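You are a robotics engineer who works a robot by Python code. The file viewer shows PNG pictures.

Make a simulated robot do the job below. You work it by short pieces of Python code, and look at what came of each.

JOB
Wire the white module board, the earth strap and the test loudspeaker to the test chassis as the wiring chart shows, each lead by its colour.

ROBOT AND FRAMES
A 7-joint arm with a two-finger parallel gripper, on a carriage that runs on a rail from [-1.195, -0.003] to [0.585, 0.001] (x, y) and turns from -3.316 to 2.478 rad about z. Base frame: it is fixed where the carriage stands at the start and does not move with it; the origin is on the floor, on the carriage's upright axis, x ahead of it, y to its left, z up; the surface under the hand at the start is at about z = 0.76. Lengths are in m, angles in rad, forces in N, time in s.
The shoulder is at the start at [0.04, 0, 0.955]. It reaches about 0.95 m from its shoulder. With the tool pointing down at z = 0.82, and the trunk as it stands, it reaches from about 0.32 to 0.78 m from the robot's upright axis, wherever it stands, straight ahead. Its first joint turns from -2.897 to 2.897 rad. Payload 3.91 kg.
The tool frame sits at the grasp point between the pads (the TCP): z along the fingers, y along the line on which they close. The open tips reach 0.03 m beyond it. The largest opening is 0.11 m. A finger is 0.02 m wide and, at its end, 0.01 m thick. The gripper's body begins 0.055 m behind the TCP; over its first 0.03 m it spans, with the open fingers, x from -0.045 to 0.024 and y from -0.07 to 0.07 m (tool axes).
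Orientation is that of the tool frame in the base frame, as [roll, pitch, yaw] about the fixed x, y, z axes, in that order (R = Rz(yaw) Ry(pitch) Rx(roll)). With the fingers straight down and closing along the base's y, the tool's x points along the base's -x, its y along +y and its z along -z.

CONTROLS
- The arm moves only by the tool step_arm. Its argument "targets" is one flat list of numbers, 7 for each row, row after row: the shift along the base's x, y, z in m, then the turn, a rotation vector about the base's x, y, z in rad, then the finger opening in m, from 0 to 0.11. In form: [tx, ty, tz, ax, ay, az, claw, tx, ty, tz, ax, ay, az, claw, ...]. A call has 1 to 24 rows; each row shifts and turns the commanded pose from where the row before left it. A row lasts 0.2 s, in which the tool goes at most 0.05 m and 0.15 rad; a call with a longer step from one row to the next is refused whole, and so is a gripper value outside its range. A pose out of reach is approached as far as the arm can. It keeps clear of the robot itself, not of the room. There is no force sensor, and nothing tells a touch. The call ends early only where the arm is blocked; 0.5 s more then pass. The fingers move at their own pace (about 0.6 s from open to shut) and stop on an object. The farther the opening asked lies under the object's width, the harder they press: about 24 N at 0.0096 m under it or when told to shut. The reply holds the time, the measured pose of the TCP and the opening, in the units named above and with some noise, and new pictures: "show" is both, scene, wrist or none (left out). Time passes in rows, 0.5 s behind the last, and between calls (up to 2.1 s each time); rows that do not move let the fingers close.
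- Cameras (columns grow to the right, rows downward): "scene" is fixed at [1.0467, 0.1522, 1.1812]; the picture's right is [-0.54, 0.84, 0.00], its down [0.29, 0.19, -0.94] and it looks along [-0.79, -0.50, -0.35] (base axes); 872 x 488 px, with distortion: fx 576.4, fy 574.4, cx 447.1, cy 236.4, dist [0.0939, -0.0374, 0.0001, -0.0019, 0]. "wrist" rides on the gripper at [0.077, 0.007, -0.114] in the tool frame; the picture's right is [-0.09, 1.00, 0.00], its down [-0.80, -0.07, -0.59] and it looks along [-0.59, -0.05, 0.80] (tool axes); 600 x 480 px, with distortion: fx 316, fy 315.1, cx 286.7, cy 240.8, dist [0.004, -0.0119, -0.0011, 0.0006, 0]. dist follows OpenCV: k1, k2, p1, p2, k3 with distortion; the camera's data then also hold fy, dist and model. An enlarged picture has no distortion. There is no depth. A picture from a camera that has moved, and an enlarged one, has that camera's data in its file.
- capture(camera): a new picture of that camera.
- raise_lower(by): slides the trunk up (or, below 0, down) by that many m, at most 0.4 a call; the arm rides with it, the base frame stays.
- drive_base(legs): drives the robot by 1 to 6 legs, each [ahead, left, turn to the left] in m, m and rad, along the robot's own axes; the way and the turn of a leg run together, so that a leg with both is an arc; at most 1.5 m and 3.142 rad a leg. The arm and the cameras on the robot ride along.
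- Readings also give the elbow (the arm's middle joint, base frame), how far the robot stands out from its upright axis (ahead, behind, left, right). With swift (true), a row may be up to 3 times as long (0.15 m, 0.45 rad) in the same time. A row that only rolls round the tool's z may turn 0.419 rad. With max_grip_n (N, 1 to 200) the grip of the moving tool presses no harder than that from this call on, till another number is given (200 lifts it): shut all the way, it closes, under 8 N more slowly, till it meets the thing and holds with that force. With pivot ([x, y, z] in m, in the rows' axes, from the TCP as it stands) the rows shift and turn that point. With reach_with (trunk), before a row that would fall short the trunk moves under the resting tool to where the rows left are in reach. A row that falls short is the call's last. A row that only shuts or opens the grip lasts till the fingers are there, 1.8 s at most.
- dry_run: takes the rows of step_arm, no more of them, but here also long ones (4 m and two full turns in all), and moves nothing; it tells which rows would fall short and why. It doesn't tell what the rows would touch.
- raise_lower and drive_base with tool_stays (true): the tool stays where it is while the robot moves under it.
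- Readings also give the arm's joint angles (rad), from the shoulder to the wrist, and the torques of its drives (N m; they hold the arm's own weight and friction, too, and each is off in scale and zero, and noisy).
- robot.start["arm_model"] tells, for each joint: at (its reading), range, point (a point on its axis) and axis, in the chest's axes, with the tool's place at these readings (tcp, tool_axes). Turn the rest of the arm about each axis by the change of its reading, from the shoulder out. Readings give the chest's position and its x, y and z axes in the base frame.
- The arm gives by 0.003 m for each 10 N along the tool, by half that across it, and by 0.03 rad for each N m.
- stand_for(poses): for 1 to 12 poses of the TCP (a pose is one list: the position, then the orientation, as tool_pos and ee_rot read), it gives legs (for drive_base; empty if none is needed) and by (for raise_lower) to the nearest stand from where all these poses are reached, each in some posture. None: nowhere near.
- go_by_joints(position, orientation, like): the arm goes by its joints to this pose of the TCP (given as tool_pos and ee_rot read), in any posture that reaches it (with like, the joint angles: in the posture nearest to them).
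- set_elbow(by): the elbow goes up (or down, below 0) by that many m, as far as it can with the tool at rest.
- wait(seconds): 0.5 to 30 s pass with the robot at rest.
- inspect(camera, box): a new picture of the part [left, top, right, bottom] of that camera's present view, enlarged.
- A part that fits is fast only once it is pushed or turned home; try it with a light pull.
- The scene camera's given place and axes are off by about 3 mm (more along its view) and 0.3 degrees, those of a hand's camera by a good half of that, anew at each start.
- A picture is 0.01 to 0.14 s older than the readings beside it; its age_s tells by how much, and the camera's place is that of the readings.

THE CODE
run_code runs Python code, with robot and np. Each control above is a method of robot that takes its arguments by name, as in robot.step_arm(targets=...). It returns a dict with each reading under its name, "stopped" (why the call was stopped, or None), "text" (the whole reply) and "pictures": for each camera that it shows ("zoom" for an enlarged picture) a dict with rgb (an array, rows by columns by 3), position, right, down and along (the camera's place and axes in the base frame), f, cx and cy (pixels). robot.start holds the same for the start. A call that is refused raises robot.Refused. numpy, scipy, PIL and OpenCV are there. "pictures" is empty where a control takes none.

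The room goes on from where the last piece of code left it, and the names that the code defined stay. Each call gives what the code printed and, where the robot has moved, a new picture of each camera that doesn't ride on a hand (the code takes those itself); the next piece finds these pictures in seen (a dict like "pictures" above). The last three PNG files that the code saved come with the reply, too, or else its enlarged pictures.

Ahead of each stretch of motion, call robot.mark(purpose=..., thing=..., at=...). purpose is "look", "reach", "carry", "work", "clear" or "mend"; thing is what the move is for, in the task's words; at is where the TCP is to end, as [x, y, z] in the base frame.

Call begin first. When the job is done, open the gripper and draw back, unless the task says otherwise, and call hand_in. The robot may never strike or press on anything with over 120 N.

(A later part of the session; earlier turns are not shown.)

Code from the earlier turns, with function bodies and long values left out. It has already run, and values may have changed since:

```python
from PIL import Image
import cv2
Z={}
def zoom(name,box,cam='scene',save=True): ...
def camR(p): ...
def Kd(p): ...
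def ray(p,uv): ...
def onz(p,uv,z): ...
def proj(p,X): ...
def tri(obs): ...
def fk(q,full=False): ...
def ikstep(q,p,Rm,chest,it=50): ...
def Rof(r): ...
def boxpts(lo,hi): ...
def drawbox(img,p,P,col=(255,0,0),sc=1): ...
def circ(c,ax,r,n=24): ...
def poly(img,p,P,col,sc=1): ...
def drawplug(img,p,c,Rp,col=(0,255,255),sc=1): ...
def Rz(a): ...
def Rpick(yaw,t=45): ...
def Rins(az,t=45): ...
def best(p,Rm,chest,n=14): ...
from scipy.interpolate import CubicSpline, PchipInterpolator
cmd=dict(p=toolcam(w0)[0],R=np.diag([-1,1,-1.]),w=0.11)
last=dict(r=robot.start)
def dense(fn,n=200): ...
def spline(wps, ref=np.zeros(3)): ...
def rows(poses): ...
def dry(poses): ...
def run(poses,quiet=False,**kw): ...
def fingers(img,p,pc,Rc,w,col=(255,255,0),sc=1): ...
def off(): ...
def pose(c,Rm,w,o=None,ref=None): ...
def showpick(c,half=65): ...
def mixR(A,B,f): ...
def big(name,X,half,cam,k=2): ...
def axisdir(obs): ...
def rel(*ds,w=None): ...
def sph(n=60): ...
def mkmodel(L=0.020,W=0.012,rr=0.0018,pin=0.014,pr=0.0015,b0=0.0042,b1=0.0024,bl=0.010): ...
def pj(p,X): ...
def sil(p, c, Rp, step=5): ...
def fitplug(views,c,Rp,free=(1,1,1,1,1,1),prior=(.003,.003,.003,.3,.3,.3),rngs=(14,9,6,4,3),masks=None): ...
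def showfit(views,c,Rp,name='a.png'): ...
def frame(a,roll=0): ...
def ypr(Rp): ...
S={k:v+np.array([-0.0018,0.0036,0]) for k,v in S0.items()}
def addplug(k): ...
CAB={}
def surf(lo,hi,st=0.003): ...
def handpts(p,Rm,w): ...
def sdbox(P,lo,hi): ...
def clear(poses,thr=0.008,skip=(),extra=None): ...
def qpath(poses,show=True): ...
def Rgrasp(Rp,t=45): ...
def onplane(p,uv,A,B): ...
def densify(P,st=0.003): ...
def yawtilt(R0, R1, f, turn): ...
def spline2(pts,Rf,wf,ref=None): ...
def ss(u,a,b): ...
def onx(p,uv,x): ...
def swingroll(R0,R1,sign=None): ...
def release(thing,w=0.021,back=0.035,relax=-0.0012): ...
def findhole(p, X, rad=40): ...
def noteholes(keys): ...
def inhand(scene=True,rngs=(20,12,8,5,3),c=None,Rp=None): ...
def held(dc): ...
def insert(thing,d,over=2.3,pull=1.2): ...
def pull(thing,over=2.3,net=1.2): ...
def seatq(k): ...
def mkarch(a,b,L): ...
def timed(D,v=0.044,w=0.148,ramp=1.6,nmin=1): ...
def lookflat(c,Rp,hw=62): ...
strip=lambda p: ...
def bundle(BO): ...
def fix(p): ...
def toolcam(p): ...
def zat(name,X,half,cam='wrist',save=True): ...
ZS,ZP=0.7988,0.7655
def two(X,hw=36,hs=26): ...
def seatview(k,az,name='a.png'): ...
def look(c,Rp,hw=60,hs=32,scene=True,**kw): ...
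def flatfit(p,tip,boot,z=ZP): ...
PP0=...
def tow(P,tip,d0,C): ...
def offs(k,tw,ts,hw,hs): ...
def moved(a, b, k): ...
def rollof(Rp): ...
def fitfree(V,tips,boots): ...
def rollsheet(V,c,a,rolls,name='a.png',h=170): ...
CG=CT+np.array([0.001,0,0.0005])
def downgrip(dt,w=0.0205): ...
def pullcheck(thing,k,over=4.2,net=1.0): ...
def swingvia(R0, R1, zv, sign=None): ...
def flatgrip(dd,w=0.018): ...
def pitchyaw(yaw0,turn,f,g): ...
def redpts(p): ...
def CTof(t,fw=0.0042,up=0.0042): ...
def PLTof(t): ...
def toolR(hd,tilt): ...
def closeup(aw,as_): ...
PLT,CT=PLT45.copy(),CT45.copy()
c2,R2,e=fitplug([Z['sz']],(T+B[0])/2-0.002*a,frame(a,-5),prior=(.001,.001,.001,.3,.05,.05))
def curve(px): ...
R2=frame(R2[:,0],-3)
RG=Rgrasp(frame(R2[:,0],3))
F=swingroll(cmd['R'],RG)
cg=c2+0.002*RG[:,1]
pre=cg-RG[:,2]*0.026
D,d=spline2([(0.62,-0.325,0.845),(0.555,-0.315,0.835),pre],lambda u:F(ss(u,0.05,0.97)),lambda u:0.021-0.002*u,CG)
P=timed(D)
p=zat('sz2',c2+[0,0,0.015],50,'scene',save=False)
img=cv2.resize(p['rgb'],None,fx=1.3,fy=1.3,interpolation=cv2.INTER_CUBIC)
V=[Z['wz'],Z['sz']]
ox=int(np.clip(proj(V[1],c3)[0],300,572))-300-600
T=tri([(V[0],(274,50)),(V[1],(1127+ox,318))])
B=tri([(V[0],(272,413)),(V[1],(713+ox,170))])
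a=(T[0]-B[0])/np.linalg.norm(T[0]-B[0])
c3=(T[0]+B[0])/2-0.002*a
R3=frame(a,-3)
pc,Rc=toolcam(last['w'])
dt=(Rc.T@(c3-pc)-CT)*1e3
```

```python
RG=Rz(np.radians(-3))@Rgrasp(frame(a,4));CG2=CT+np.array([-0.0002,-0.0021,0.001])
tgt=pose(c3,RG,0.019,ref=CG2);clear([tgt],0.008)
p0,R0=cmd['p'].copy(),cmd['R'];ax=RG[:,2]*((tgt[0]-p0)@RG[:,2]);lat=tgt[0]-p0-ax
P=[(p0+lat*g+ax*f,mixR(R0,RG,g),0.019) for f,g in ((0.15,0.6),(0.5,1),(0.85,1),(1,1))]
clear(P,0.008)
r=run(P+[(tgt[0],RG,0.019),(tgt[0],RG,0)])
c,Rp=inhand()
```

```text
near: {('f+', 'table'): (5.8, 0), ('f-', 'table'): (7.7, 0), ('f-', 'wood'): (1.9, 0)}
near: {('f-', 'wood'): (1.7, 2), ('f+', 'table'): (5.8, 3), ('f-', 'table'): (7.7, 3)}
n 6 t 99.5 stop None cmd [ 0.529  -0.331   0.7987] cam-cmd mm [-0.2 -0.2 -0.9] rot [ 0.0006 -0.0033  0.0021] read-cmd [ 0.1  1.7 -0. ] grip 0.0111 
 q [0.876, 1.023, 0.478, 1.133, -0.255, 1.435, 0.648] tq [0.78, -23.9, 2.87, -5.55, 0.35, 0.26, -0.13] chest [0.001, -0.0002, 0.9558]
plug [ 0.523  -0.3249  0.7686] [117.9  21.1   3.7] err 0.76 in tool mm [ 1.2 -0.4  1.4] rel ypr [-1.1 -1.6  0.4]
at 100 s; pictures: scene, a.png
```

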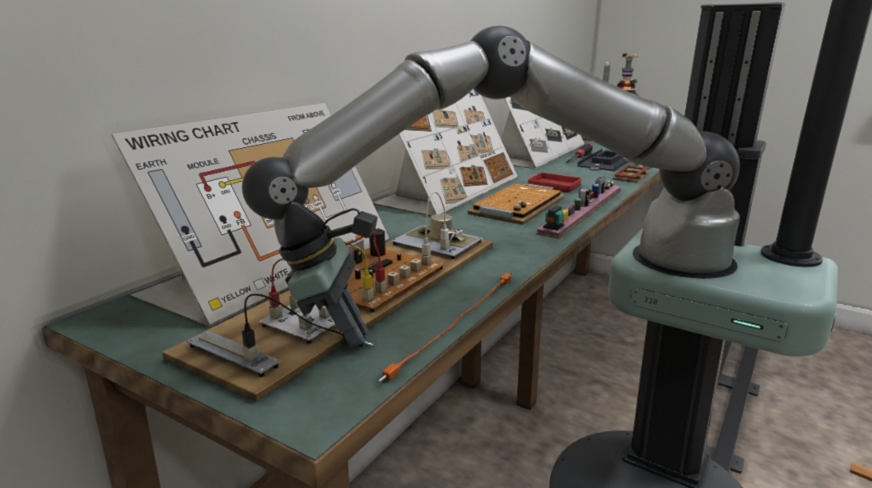

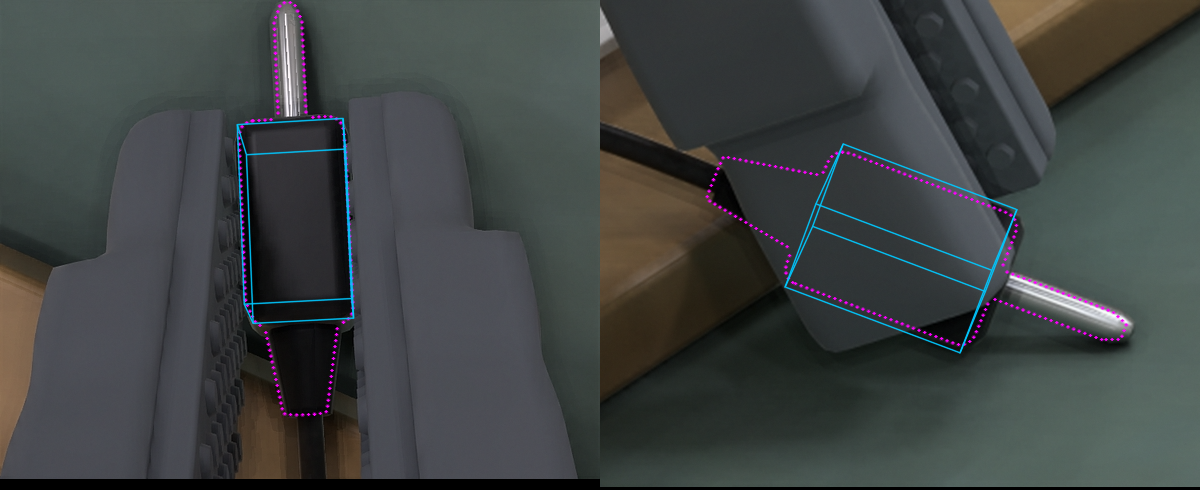

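```python
CH,PP=held((1.3,-0.2,0.3));OFF=np.array([-0.0005,0.0012,-0.0004])
R0=cmd['R'];RI=Rins(-84);tg=S['mGND']+[0,0,0.0295]
D,d=spline2([(0.526,-0.323,0.80),(0.54,-0.352,0.834),tg],lambda u:mixR(R0,RI,ss(u,0.03,0.9)),lambda u:0,CH)
P=timed(D);print(len(P));clear(P,0.02,extra=PP,skip=('table','wood','black'));Q=qpath(P);r=dry(P)
if 'every row' in r['text']:
    robot.mark(purpose='carry',thing='black lead, left plug to the module GND socket',at=[float(x) for x in S['mGND']+[0,0,0.01]-RI@CH])
    r=run(P)
    two(S['mGND']+[0,0,0.008],40,32);fw,fs=closeup((220,100),(385,180))
```

```text
11
near: {('plug', 'mGND'): (5.2, 10), ('f+', 'mGND'): (19.7, 10), ('f-', 'mGND'): (19.6, 10)}
q end [ 0.31  0.68 -0.16  1.71 -1.12  0.63  1.95] min [ 0.29  0.61 -0.16  1.16 -1.12  0.63  0.66] max [ 0.88  0.99  0.47  1.74 -0.26  1.41  1.97] maxstep 0.22 err 0.0
every row is in reach
n 11 t 102.1 stop None cmd [ 0.5488 -0.3689  0.8471] cam-cmd mm [0.2 0.6 1.4] rot [ 0.0053 -0.0033  0.0049] read-cmd [-1.4  1.4  1.9] grip 0.0111 
 q [0.326, 0.677, -0.141, 1.712, -1.122, 0.637, 1.946] tq [0.03, -19.88, -1.51, -5.48, -0.32, 0.19, -0.09] chest [0.0011, -0.0001, 0.9559]
at 102 s; pictures: scene, a.png, b.png, c.png
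```

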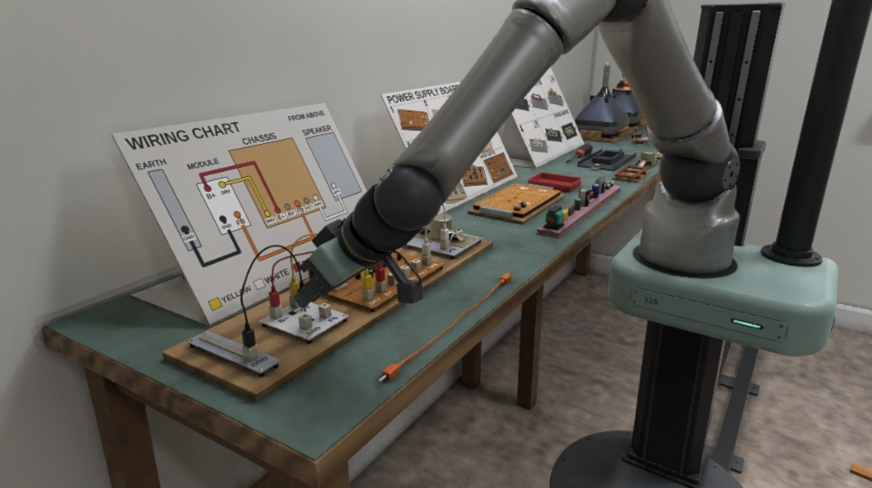

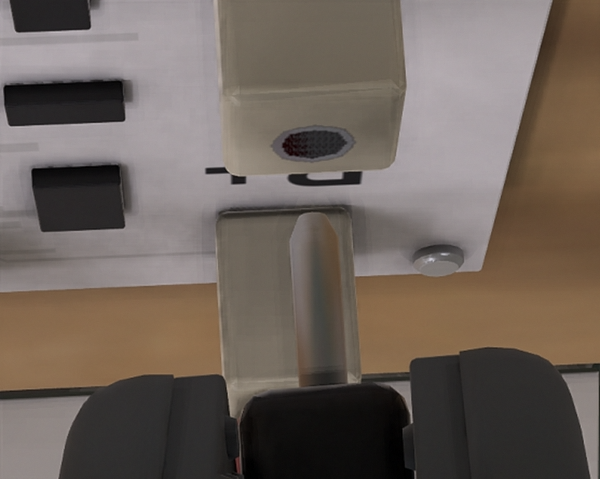

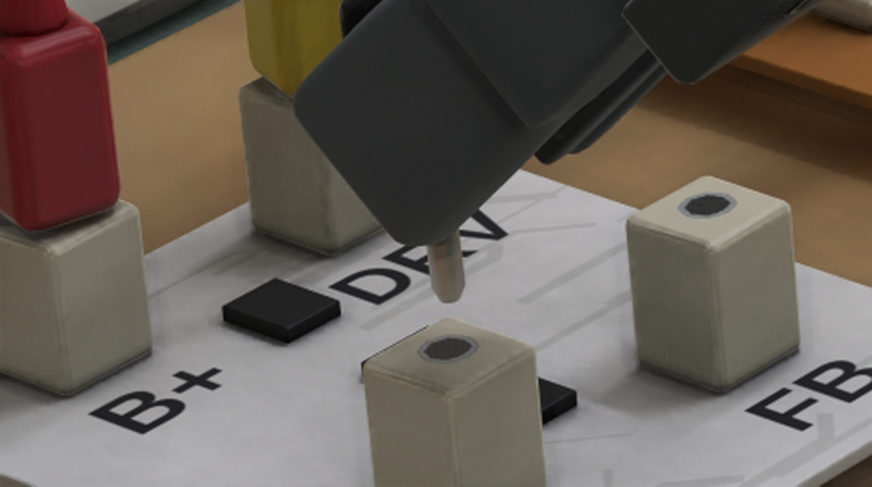

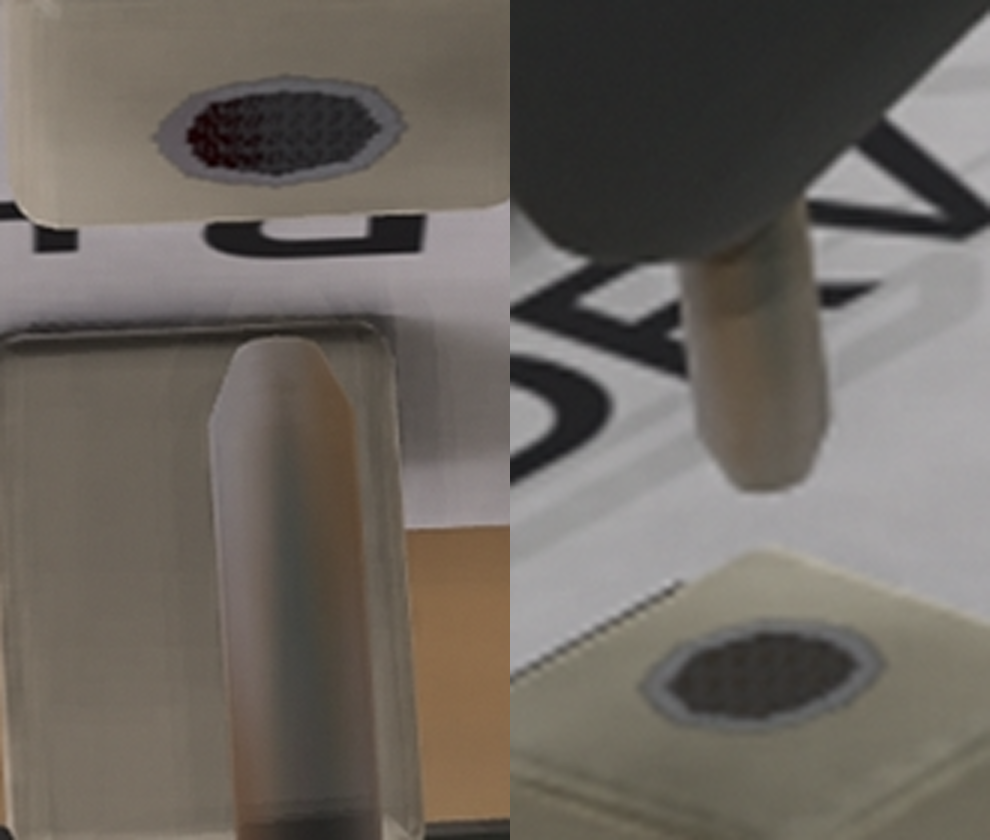

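```python
d=offs('mGND',fw(278,352),fs(765,478),fw(281,131),fs(764,677))
assert np.abs(d[:2]).max()<2.5 and 3<d[2]<8
r=insert('black lead, press plug into the module GND socket',d,over=4.8)
g1=zat('wz',S['mGND']+[0,0,0.008],45)
```

```text
H (array([ 0.5517, -0.3896,  0.7999]), [0.33, 0.33]) T (array([ 0.5513, -0.3893,  0.8056]), [0.37, 0.37]) 
 tip-hole mm [-0.42  0.27  5.65] tip in tool [ 0.0152 -0.0002  0.0453]
n 7 t 103.7 stop None cmd [ 0.5492 -0.3692  0.8226] cam-cmd mm [-1.2  1.   3.9] rot [-0.0066 -0.0027  0.0006] read-cmd [-2.4 -0.1  4.7] grip 0.0111 
 q [0.3, 0.719, -0.173, 1.716, -1.161, 0.614, 2.014] tq [-1.19, -13.54, 0.12, -3.33, 0.45, -0.88, -0.05] chest [0.0002, 0.0011, 0.9544]
at 104 s; pictures: scene, wz.png
```

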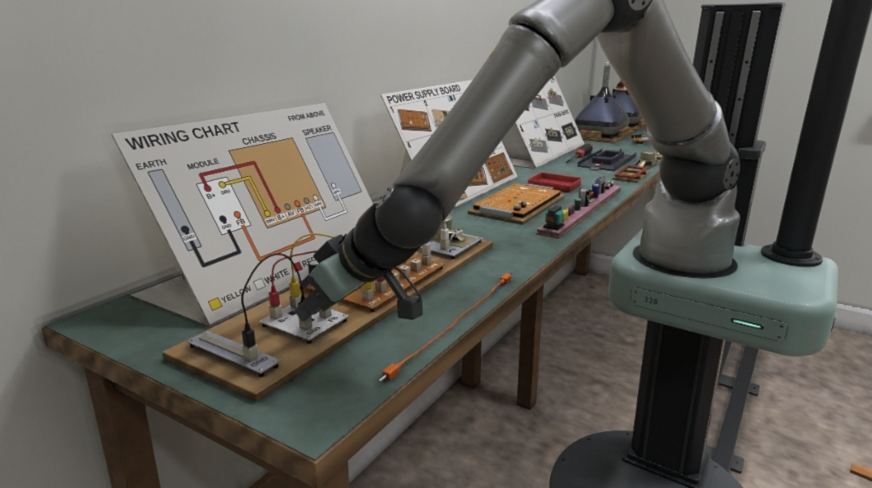

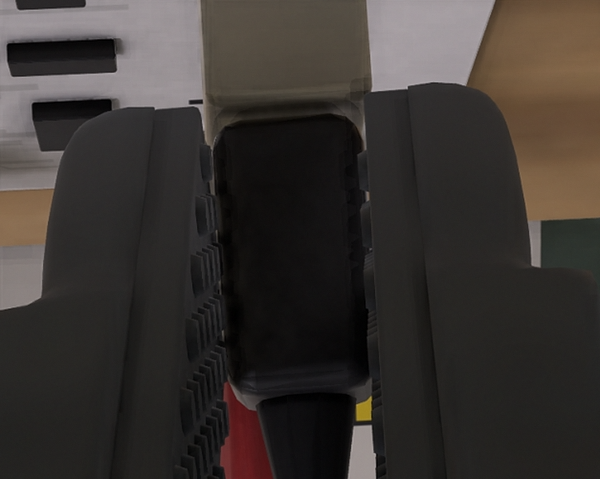

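```python
s=pullcheck('black lead, light pull on the plug in the module GND socket','mGND',4.6,1.0)
addplug('mGND');CAB['black']=mkarch('eGND','mGND',0.189)
if abs(s)<0.4:
    r=release('black lead, left plug',w=0.021,relax=-0.001)
    Image.fromarray(last['w']['rgb']).save('c.png')
OFF=np.array([-0.001,0.0008,-0.0004])
cO,RO=PP0['O+'];print(cO,ypr(RO))
RG=Rpick(0.3);F=swingvia(cmd['R'],RG,(0.35,-0.25,-1))
D,d=spline2([(0.55,-0.315,0.845),(0.552,-0.26,0.825),cO+[0,0,0.022]],lambda u:F(ss(u,0.1,0.97)),lambda u:0.022,CG)
P=timed(D);print(len(P));clear(P,0.025,skip=('table',));Q=qpath(P+[pose(cO,RG,0.022,ref=CG)]);r=dry(P+[pose(cO,RG,0.022,ref=CG)]);print(Q.round(2)[::2])
```

```text
n 2 t 104.3 stop None cmd [ 0.5492 -0.3692  0.8282] cam-cmd mm [-0.9  0.6 -0.5] rot [-0.0011  0.0008  0.0017] read-cmd [-2.3 -0.3 -0.7] grip 0.0111 
 q [0.304, 0.716, -0.168, 1.714, -1.15, 0.614, 2.0] tq [-0.75, -20.37, -0.2, -5.93, -0.1, -0.27, -0.12] chest [0.0, 0.0011, 0.9551]
socket shift in the hand picture, mm 0.05 0.0 match 0.99
n 4 t 105.6 stop None cmd [ 0.5466 -0.3446  0.852 ] cam-cmd mm [0.1 0.6 0.2] rot [0.0014 0.0009 0.003 ] read-cmd [-0.5  1.3 -1. ] grip 0.021 
 q [0.272, 0.649, -0.154, 1.752, -1.119, 0.66, 1.981] tq [-0.2, -19.33, -1.55, -5.58, -0.37, 0.19, -0.09] chest [0.0002, 0.0011, 0.9553]
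[ 0.556  -0.2392  0.7655] [0.3 0.  0. ]
roll 106
17
near: {}
q end [ 1.3   0.82  0.85  2.12  0.18 -0.19  2.13] min [ 0.26  0.48 -0.15  1.76 -1.11 -0.19  1.99] max [1.31 0.82 0.87 2.12 0.21 0.68 2.14] maxstep 0.13 err 0.0
every row is in reach
[[ 0.26  0.63 -0.15  1.76 -1.11  0.68  1.99  0.  ]
 [ 0.33  0.57 -0.06  1.78 -0.92  0.63  1.99  0.  ]
 [ 0.43  0.53  0.02  1.79 -0.7   0.57  2.    0.  ]
 [ 0.53  0.5   0.1   1.81 -0.5   0.5   2.04  0.  ]
 [ 0.64  0.48  0.19  1.86 -0.31  0.42  2.09  0.  ]
 [ 0.76  0.48  0.3   1.92 -0.12  0.31  2.12  0.  ]
 [ 0.95  0.51  0.48  1.99  0.07  0.18  2.13  0.  ]
 [ 1.19  0.62  0.74  2.07  0.2  -0.01  2.13  0.  ]
 [ 1.31  0.76  0.87  2.12  0.2  -0.15  2.14  0.  ]]
at 106 s; pictures: scene, b.png, c.png
```

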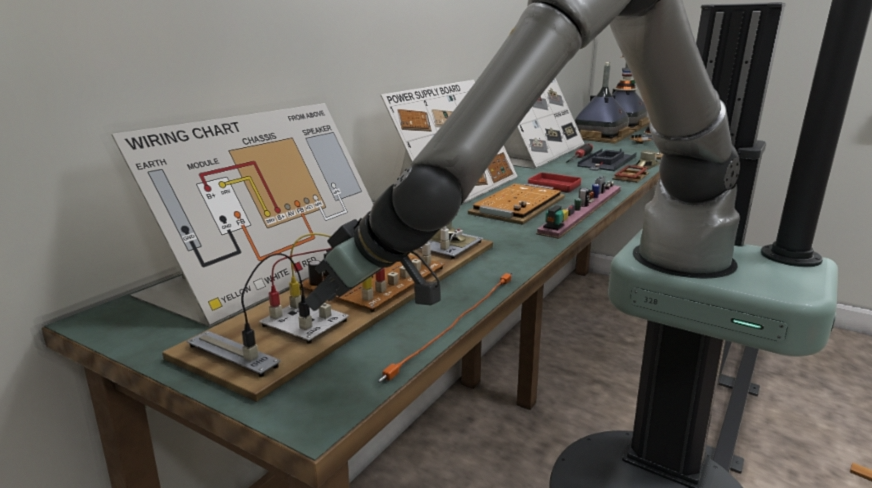

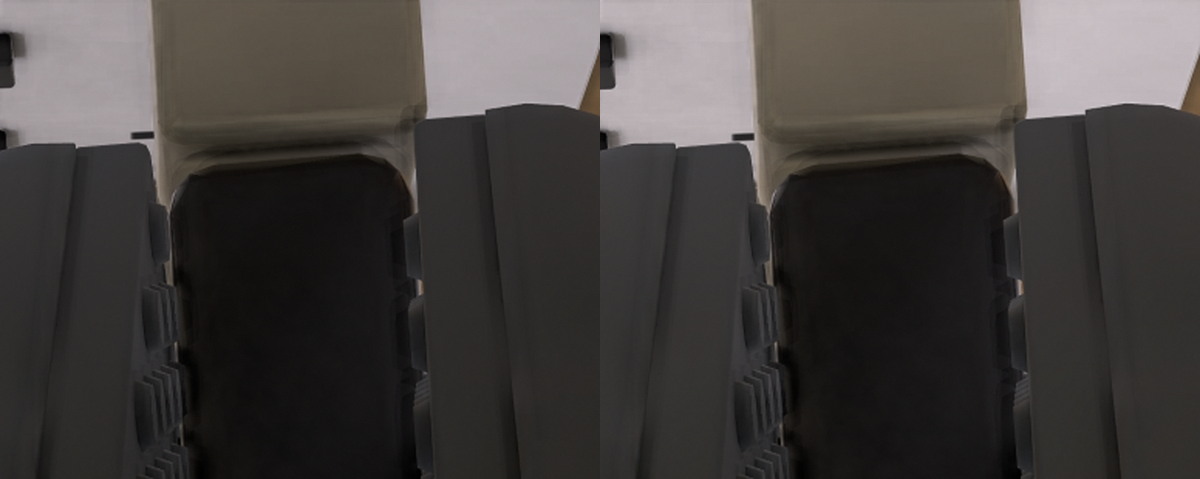

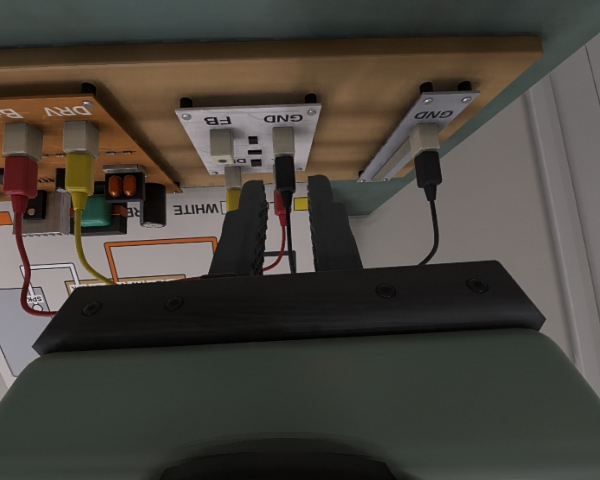

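```python
robot.mark(purpose='reach',thing='orange lead, right plug',at=[float(x) for x in cO-RG@CG])
r=run(P)
cO,RO=lookflat(cO,RO)
zat('sz',cO+[0,0,0.012],46,'scene',save=False)
p=Z['sz'];pc,Rc=toolcam(last['w']);img=cv2.resize(p['rgb'],None,fx=1.3,fy=1.3,interpolation=cv2.INTER_CUBIC)
drawplug(img,p,cO,RO,(0,255,255),1.3);fingers(img,p,pc,Rc,0.022,sc=1.3);Image.fromarray(img).save('b.png')
zat('s20',np.array([0.52,-0.41,0.84]),110,'scene')
```

```text
n 17 t 109.5 stop None cmd [ 0.5388 -0.2401  0.8112] cam-cmd mm [-1.   0.2 -0.6] rot [-0.0012 -0.0031 -0.0018] read-cmd [-1.4 -0.3 -0.9] grip 0.0218 
 q [1.311, 0.763, 0.873, 2.126, 0.194, -0.164, 2.154] tq [0.16, -16.04, 4.99, -4.07, -0.02, -0.36, -0.21] chest [0.0, -0.0002, 0.9556]
plug [ 0.5564 -0.2416  0.7655] [0.7 0.  0. ] err 1.58 minus CT mm [  1.4  -1.7 -21.5]
at 109 s; pictures: scene, a.png, b.png, s20.png
```

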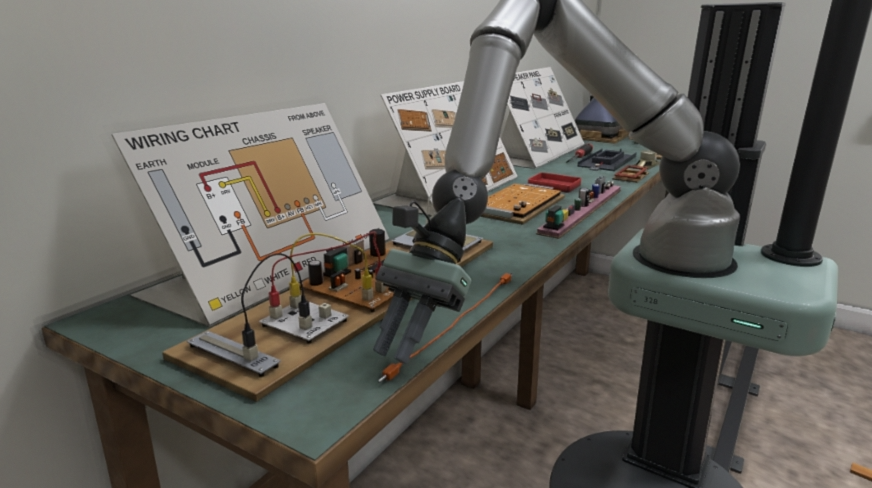

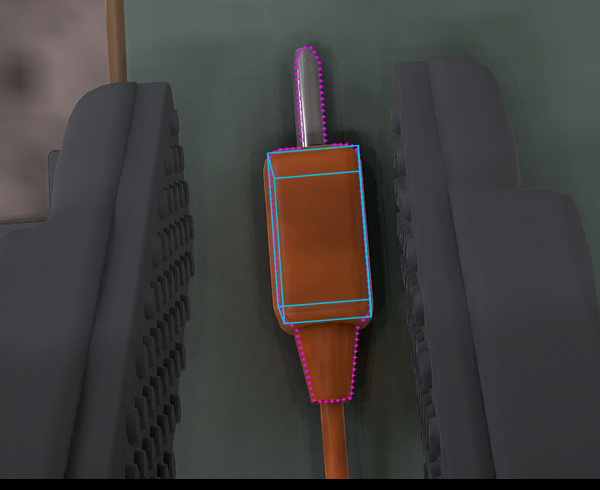

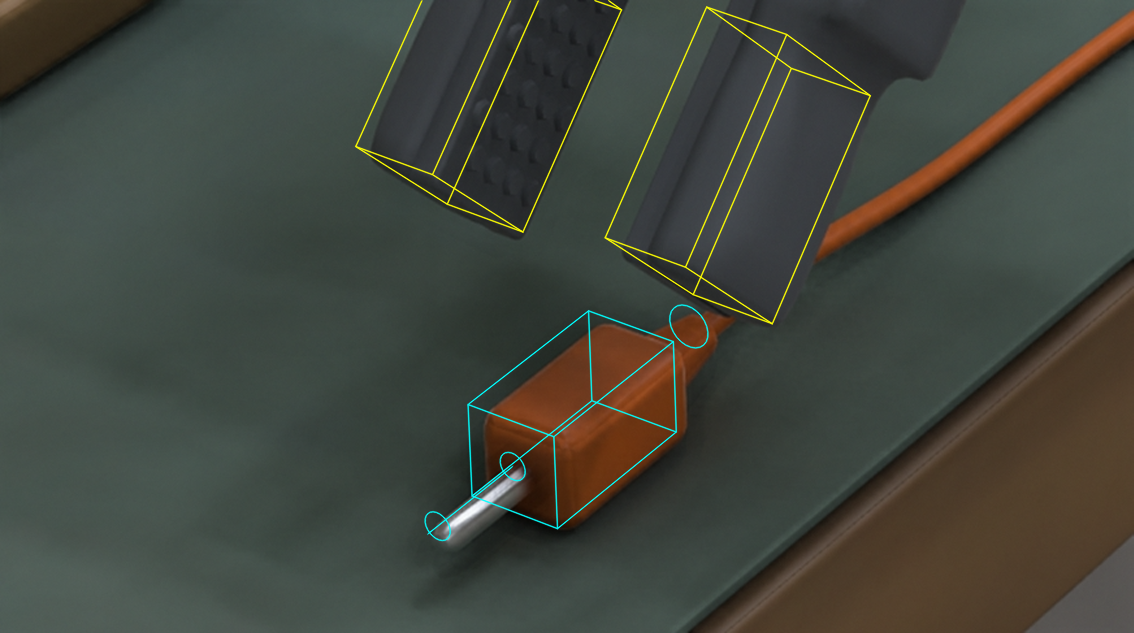

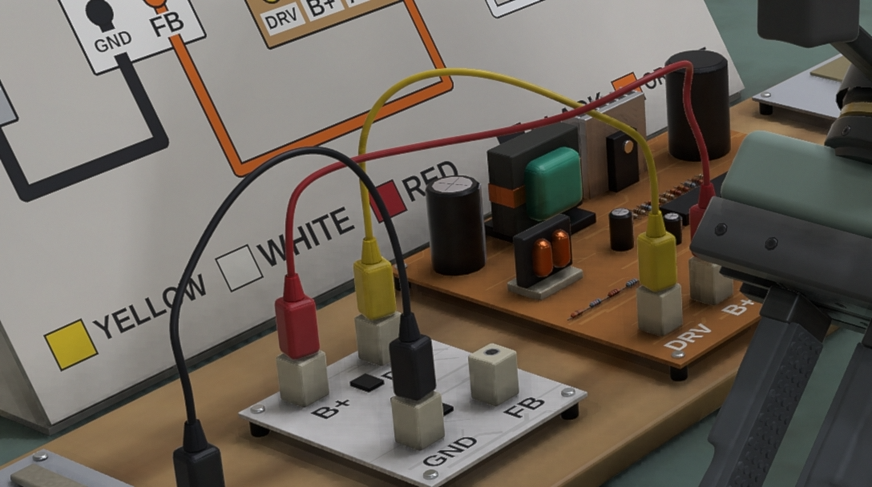

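```python
r=flatgrip((-0.2,-1.3,-21.2),w=0.022)
c,Rp=inhand(scene=False)
CH,PP=held((1.5,-0.2,0.0));OFF=np.array([-0.0008,0.0006,-0.0002])
RI=Rins(-93);tg=S['mFB']+[0,0,0.0295]
pts=[(0.552,-0.243,0.795),(0.535,-0.275,0.826),(0.518,-0.335,0.835),tg]
_,d=spline2(pts,lambda u:RI,lambda u:0,CH);print(d)
ft=PchipInterpolator(d,[45,33,-6,-37,-45]);fh=PchipInterpolator(d,[0.3,2,30,72,87])
D,d=spline2(pts,lambda u:toolR(float(fh(u)),float(ft(u))),lambda u:0,CH)
P=timed(D);print(len(P));clear(P,0.025,extra=PP,skip=('table',));Q=qpath(P);tow(D,(0.202,-0.246),0.354,CH);r=dry(P)
```

```text
n 5 t 111.1 stop None cmd [ 0.5386 -0.2414  0.79  ] cam-cmd mm [-0.4  0.2 -0.7] rot [ 0.0003 -0.0037 -0.002 ] read-cmd [-2.   1.1 -0.4] grip 0.0111 
 q [1.29, 0.81, 0.84, 2.122, 0.112, -0.201, 2.204] tq [0.64, -16.07, 4.81, -3.56, 0.02, -0.35, -0.13] chest [0.0, -0.0001, 0.9558]
plug [ 0.5571 -0.2408  0.7679] [0.1 2.  0.1] err 1.04 in tool mm [ 2.7 -0.3 -0.3] rel ypr [-0.   2.3  0.1]
[0.     0.1442 0.388  0.7101 1.    ]
17
near: {('f+', 'plug mGND'): (14.6, 16), ('f+', 'cable black'): (19.6, 16), ('plug', 'mFB'): (5.2, 16), ('f+', 'mGND'): (24.6, 16), ('f+', 'mFB'): (19.5, 16), ('f-', 'mFB'): (19.6, 16), ('plug', 'mod'): (22.6, 16)}
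q end [ 0.38  0.66 -0.08  1.75 -1.12  0.76  2.06] min [ 0.36  0.56 -0.08  1.46 -1.12 -0.12  2.04] max [1.24 0.74 0.79 2.1  0.24 1.14 2.35] maxstep 0.22 err 0.0
free tip -> [ 0.2785 -0.263 ] dist 0.268 dir 151.0
every row is in reach
at 111 s; pictures: scene, a.png
```

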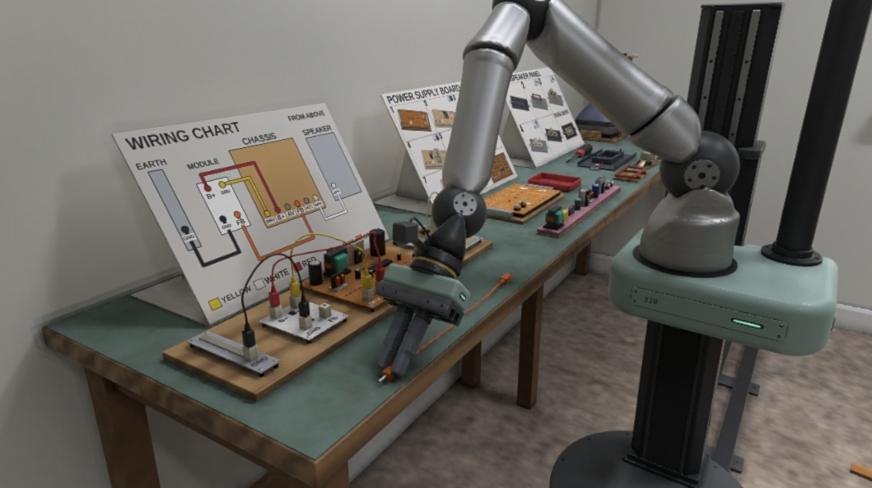

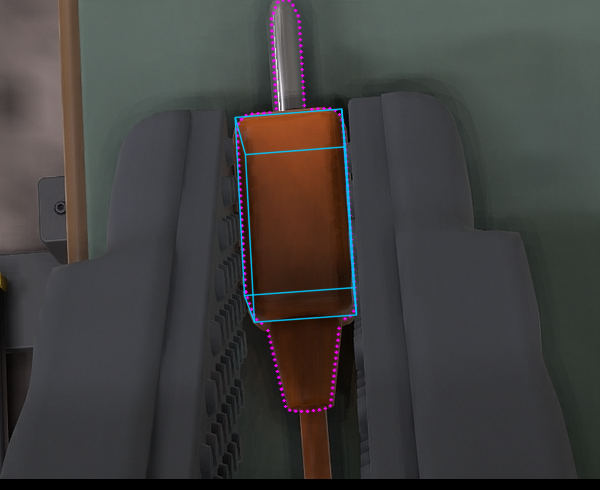

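```python
CH,PP=held((2.2,-0.2,0.3))
D,d=spline2(pts,lambda u:toolR(float(fh(u)),float(ft(u))),lambda u:0,CH);P=timed(D)
robot.mark(purpose='carry',thing='orange lead, right plug to the module FB socket',at=[float(x) for x in S['mFB']+[0,0,0.01]-RI@CH])
r=run(P)
two(S['mFB']+[0,0,0.008],40,32);fw,fs=closeup((220,100),(385,180))
```

```text
n 17 t 114.9 stop None cmd [ 0.515  -0.3694  0.8475] cam-cmd mm [0.2 1.6 0.6] rot [ 0.0009 -0.0011  0.0012] read-cmd [-0.5  0.3 -0.3] grip 0.0111 
 q [0.389, 0.654, -0.061, 1.749, -1.131, 0.766, 2.058] tq [0.21, -19.59, -1.26, -5.72, -0.31, 0.3, -0.07] chest [-0.0002, 0.0001, 0.9545]
at 115 s; pictures: scene, a.png, b.png, c.png
```

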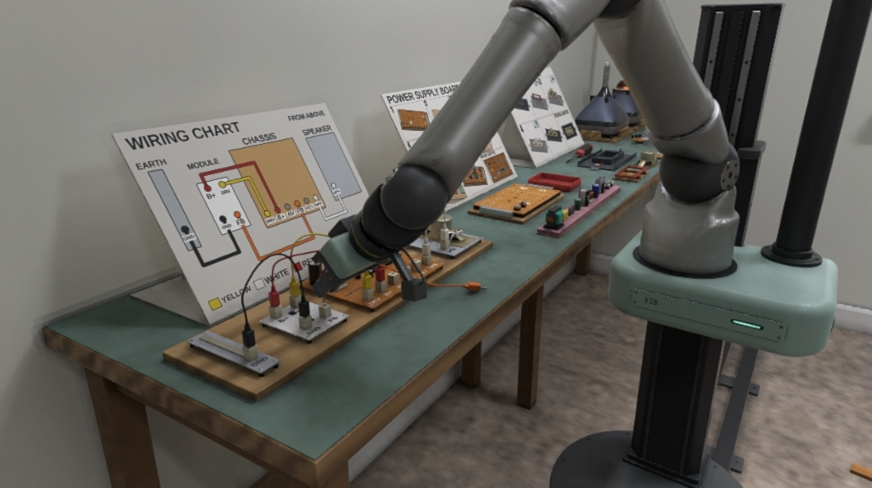

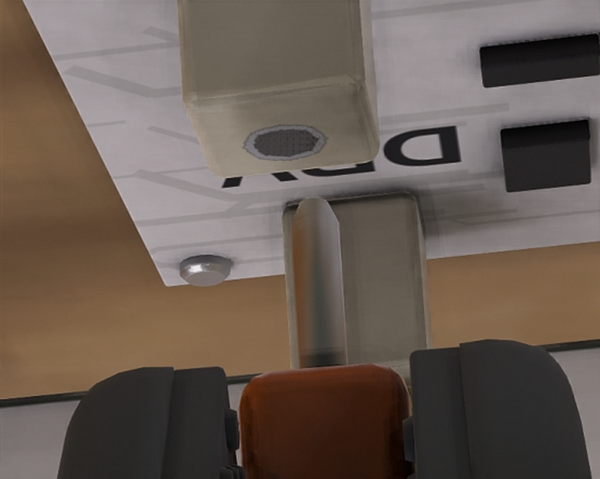

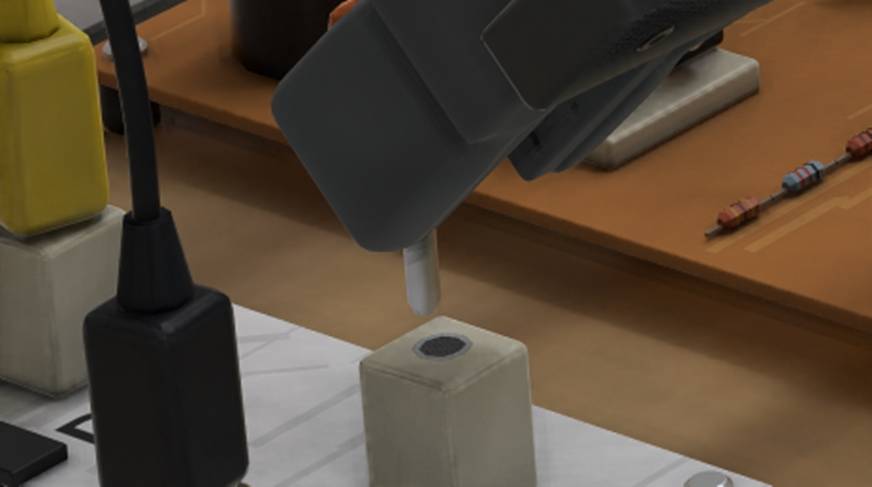

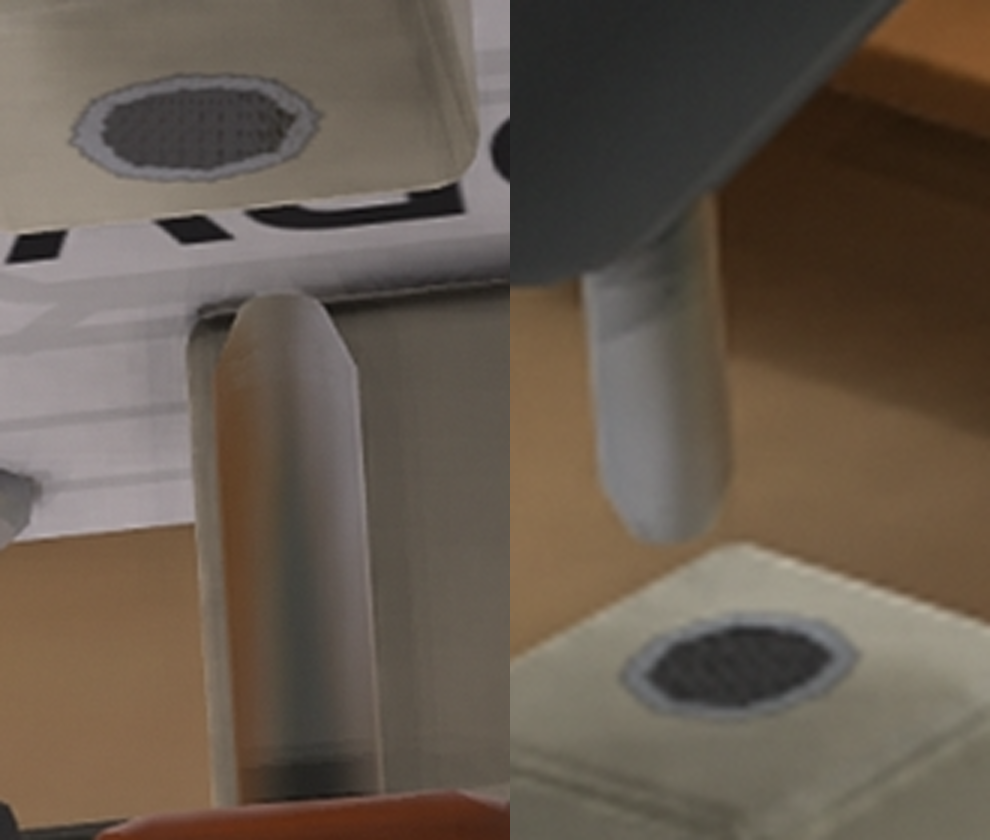

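```python
d=offs('mFB',fw(282,308),fs(670,530),fw(197,128),fs(741,666))
assert np.abs(d[:2]).max()<2.8 and 3<d[2]<8
r=insert('orange lead, press plug into the module FB socket',d,over=4.8)
g1=zat('wz',S['mFB']+[0,0,0.008],45)
```

```text
H (array([ 0.5119, -0.3918,  0.7987]), [0.38, 0.38]) T (array([ 0.5137, -0.3921,  0.8033]), [0.42, 0.42]) 
 tip-hole mm [ 1.78 -0.34  4.65] tip in tool [ 0.0143 -0.0002  0.0489]
n 7 t 116.7 stop None cmd [ 0.5132 -0.369   0.824 ] cam-cmd mm [-0.4  1.6  5.1] rot [-0.0095 -0.0024 -0.0016] read-cmd [1.  1.7 4. ] grip 0.0111 
 q [0.368, 0.689, -0.086, 1.759, -1.164, 0.744, 2.119] tq [0.28, -13.42, -0.16, -3.48, 0.61, -0.52, -0.08] chest [-0.001, 0.0004, 0.9545]
at 117 s; pictures: scene, wz.png
```

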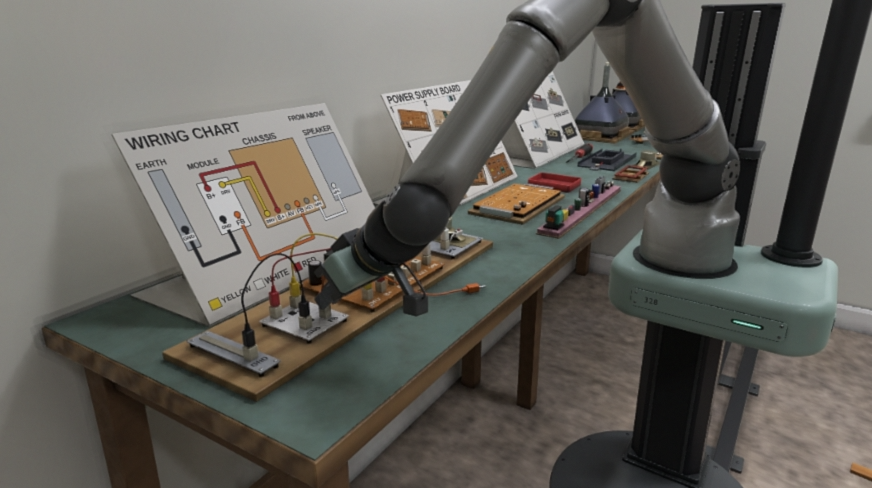

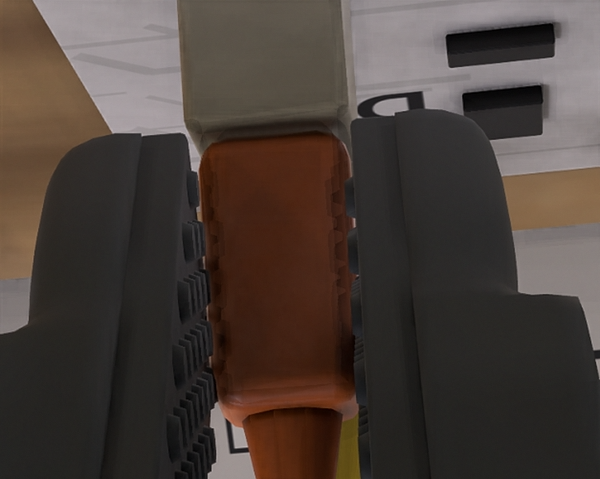

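```python
s=pullcheck('orange lead, light pull on the plug in the module FB socket','mFB',4.8,1.0)
addplug('mFB')
if abs(s)<0.4:
    r=release('orange lead, right plug',w=0.021,relax=-0.001)
    Image.fromarray(last['w']['rgb']).save('c.png')
    zat('sz',np.array([0.295,-0.27,0.767]),32,'scene')
```

```text
n 2 t 117.3 stop None cmd [ 0.5132 -0.369   0.8298] cam-cmd mm [-0.8  0.9 -1.8] rot [-0.0022 -0.0033  0.0006] read-cmd [ 0.9  1.5 -1.6] grip 0.0111 
 q [0.374, 0.684, -0.084, 1.761, -1.159, 0.74, 2.11] tq [1.57, -19.68, -2.07, -5.1, -0.13, 0.47, -0.1] chest [-0.0, -0.0006, 0.9543]
socket shift in the hand picture, mm 0.1 0.0 match 1.0
n 4 t 118.6 stop None cmd [ 0.5145 -0.3443  0.8536] cam-cmd mm [-1.7  0.3 -1. ] rot [ 0.0011 -0.0032  0.0014] read-cmd [-1.   1.  -1.2] grip 0.021 
 q [0.342, 0.623, -0.066, 1.792, -1.121, 0.785, 2.091] tq [0.93, -18.39, -0.93, -5.95, -0.27, 0.33, -0.15] chest [-0.0001, -0.0006, 0.9545]
at 119 s; pictures: scene, b.png, c.png, sz.png
```

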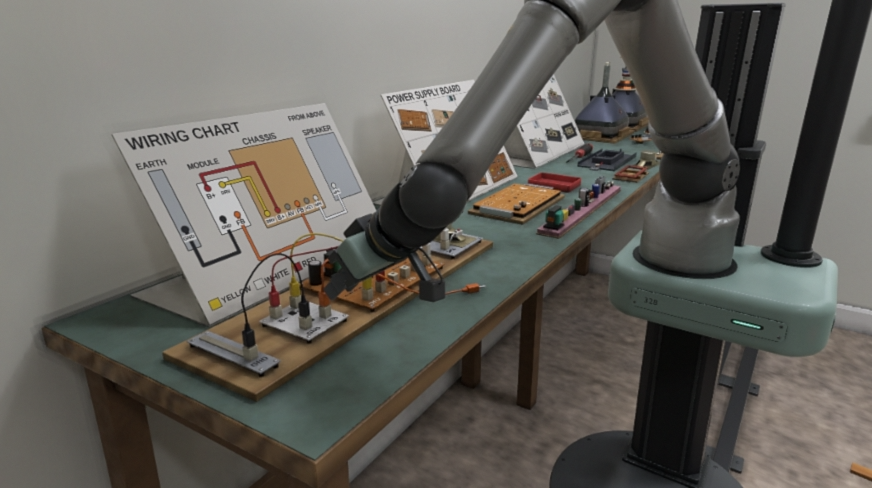

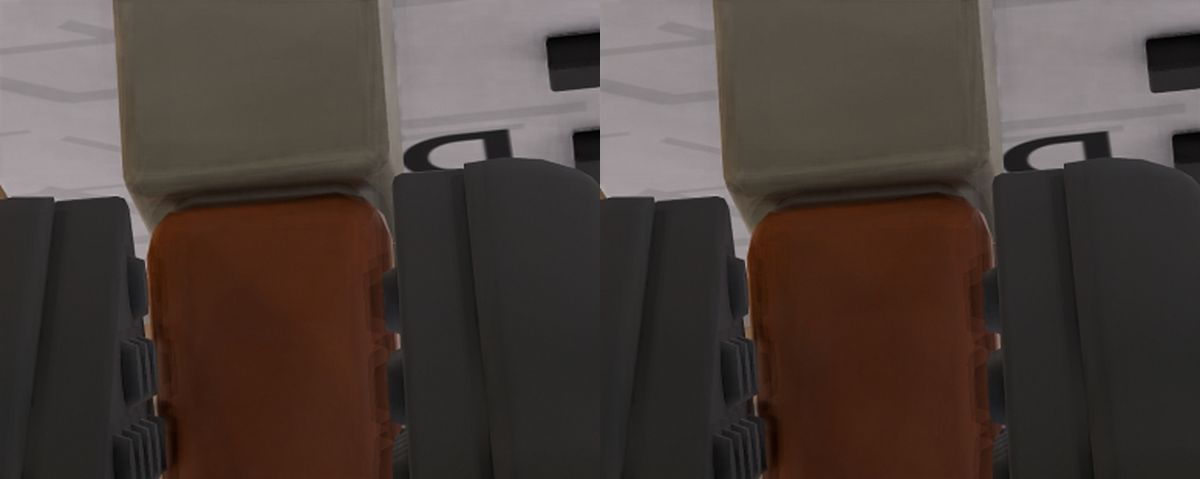

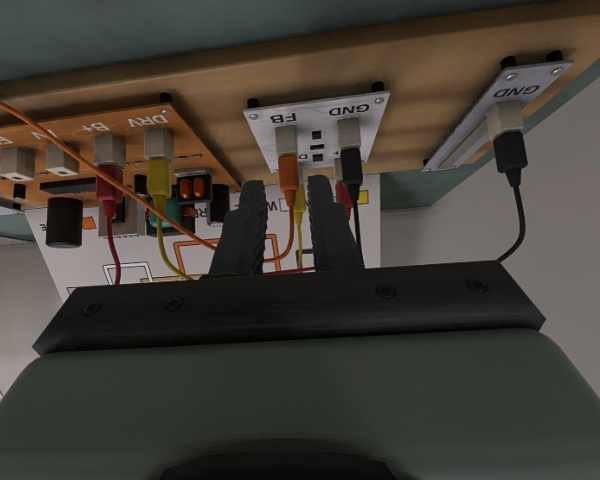

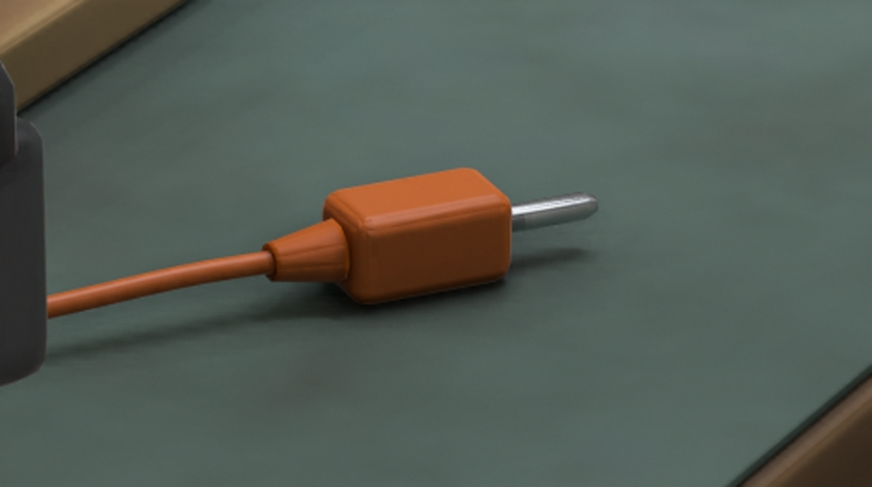

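```python
c2,R2=flatfit(Z['sz'],(597,204),(270,262));print(c2,ypr(R2),np.linalg.norm(onz(Z['sz'],(597,204),ZP)-onz(Z['sz'],(270,262),ZP)))
hd=ypr(R2)[0]
CAB['orange']=densify([S['mFB']+[0,0,.031],(0.509,-0.392,0.853),(0.49,-0.39,0.858),(0.46,-0.378,0.835),(0.425,-0.36,0.807),(0.385,-0.333,0.778),(0.345,-0.305,0.766),c2-0.02*R2[:,0]])
for t in (35,40,45):
    print(t,end=' ');clear([pose(c2,Rpick(hd,t),0.022,ref=CTof(t))],0.025,skip=('table',))
```

```text
[ 0.2906 -0.2742  0.7655] [144.6   0.    0. ] 0.04415697208802353
35 near: {('rail', 'plug cSPK'): (24.7, 0), ('f+', 'cable orange'): (14.3, 0), ('f-', 'cable orange'): (14.8, 0)}
40 near: {('rail', 'plug cSPK'): (24.7, 0), ('flange', 'cable red'): (23.6, 0), ('wrist', 'cable red'): (11.0, 0), ('f+', 'cable orange'): (13.5, 0), ('f-', 'cable orange'): (14.0, 0)}
45 near: {('rail', 'cKEY'): (20.5, 0), ('rail', 'plug cSPK'): (24.9, 0), ('box', 'chassis'): (21.0, 0), ('box', 'plug cB'): (23.6, 0), ('flange', 'cable red'): (7.3, 0), ('wrist', 'cable yellow'): (15.7, 0), ('wrist', 'cable red'): (3.3, 0), ('f+', 'cable orange'): (12.6, 0), ('f-', 'cable orange'): (13.2, 0)}
at 119 s; pictures: none, as the robot has not moved
```

```python
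TR=38;PLT=PLTof(TR);CT=CTof(TR,0.0056,0.0042);OFF=np.array([-0.0005,0.0006,-0.0007])
RG=Rpick(hd,TR);R0=cmd['R']
pts=[(0.47,-0.315,0.845),(0.36,-0.275,0.83),c2+[-0.002,0.001,0.022]]
_,d=spline2(pts,lambda u:RG,lambda u:0,CT)
ft=PchipInterpolator(d,[-45,-32,5,TR]);fh=PchipInterpolator(d,[87,92,128,hd])
D,d=spline2(pts,lambda u:toolR(float(fh(u)),float(ft(u))),lambda u:0.021,CT)
P=timed(D);print(len(P));clear(P,0.02,skip=('table',));Q=qpath(P);r=dry(P)
if 'every row' in r['text']:
    robot.mark(purpose='reach',thing='orange lead, left plug',at=[float(x) for x in c2-RG@CT])
    r=run(P)
    c3,R3=lookflat(c2,R2)
    p=zat('sz',c3+[0,0,0.012],40,'scene',save=False);pc,Rc=toolcam(last['w']);img=cv2.resize(p['rgb'],None,fx=1.3,fy=1.3,interpolation=cv2.INTER_CUBIC)
    drawplug(img,p,c3,R3,(0,255,255),1.3);fingers(img,p,pc,Rc,0.021,sc=1.3);Image.fromarray(img).save('b.png')
```

```text
14
near: {}
q end [ 1.12  0.69  0.45  1.83 -0.32  1.37  0.13] min [ 0.35  0.32 -0.04  1.82 -1.08  0.59  0.13] max [ 1.16  0.69  0.5   2.09 -0.2   1.37  2.06] maxstep 0.28 err 0.0
every row is in reach
n 14 t 121.9 stop None cmd [ 0.3023 -0.2832  0.8138] cam-cmd mm [ 1.5  0.9 -1.5] rot [ 0.0055  0.0038 -0.0024] read-cmd [-1.   1.2  0.1] grip 0.021 
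 q [1.127, 0.702, 0.463, 1.833, -0.321, 1.375, 0.141] tq [0.21, -17.88, 1.86, -4.72, 0.26, 0.47, -0.04] chest [-0.0008, -0.0004, 0.9544]
plug [ 0.2909 -0.2742  0.7655] [145.1   0.   -0. ] err 1.91 minus CT mm [  0.4  -1.4 -21.3]
at 122 s; pictures: scene, a.png, b.png
```

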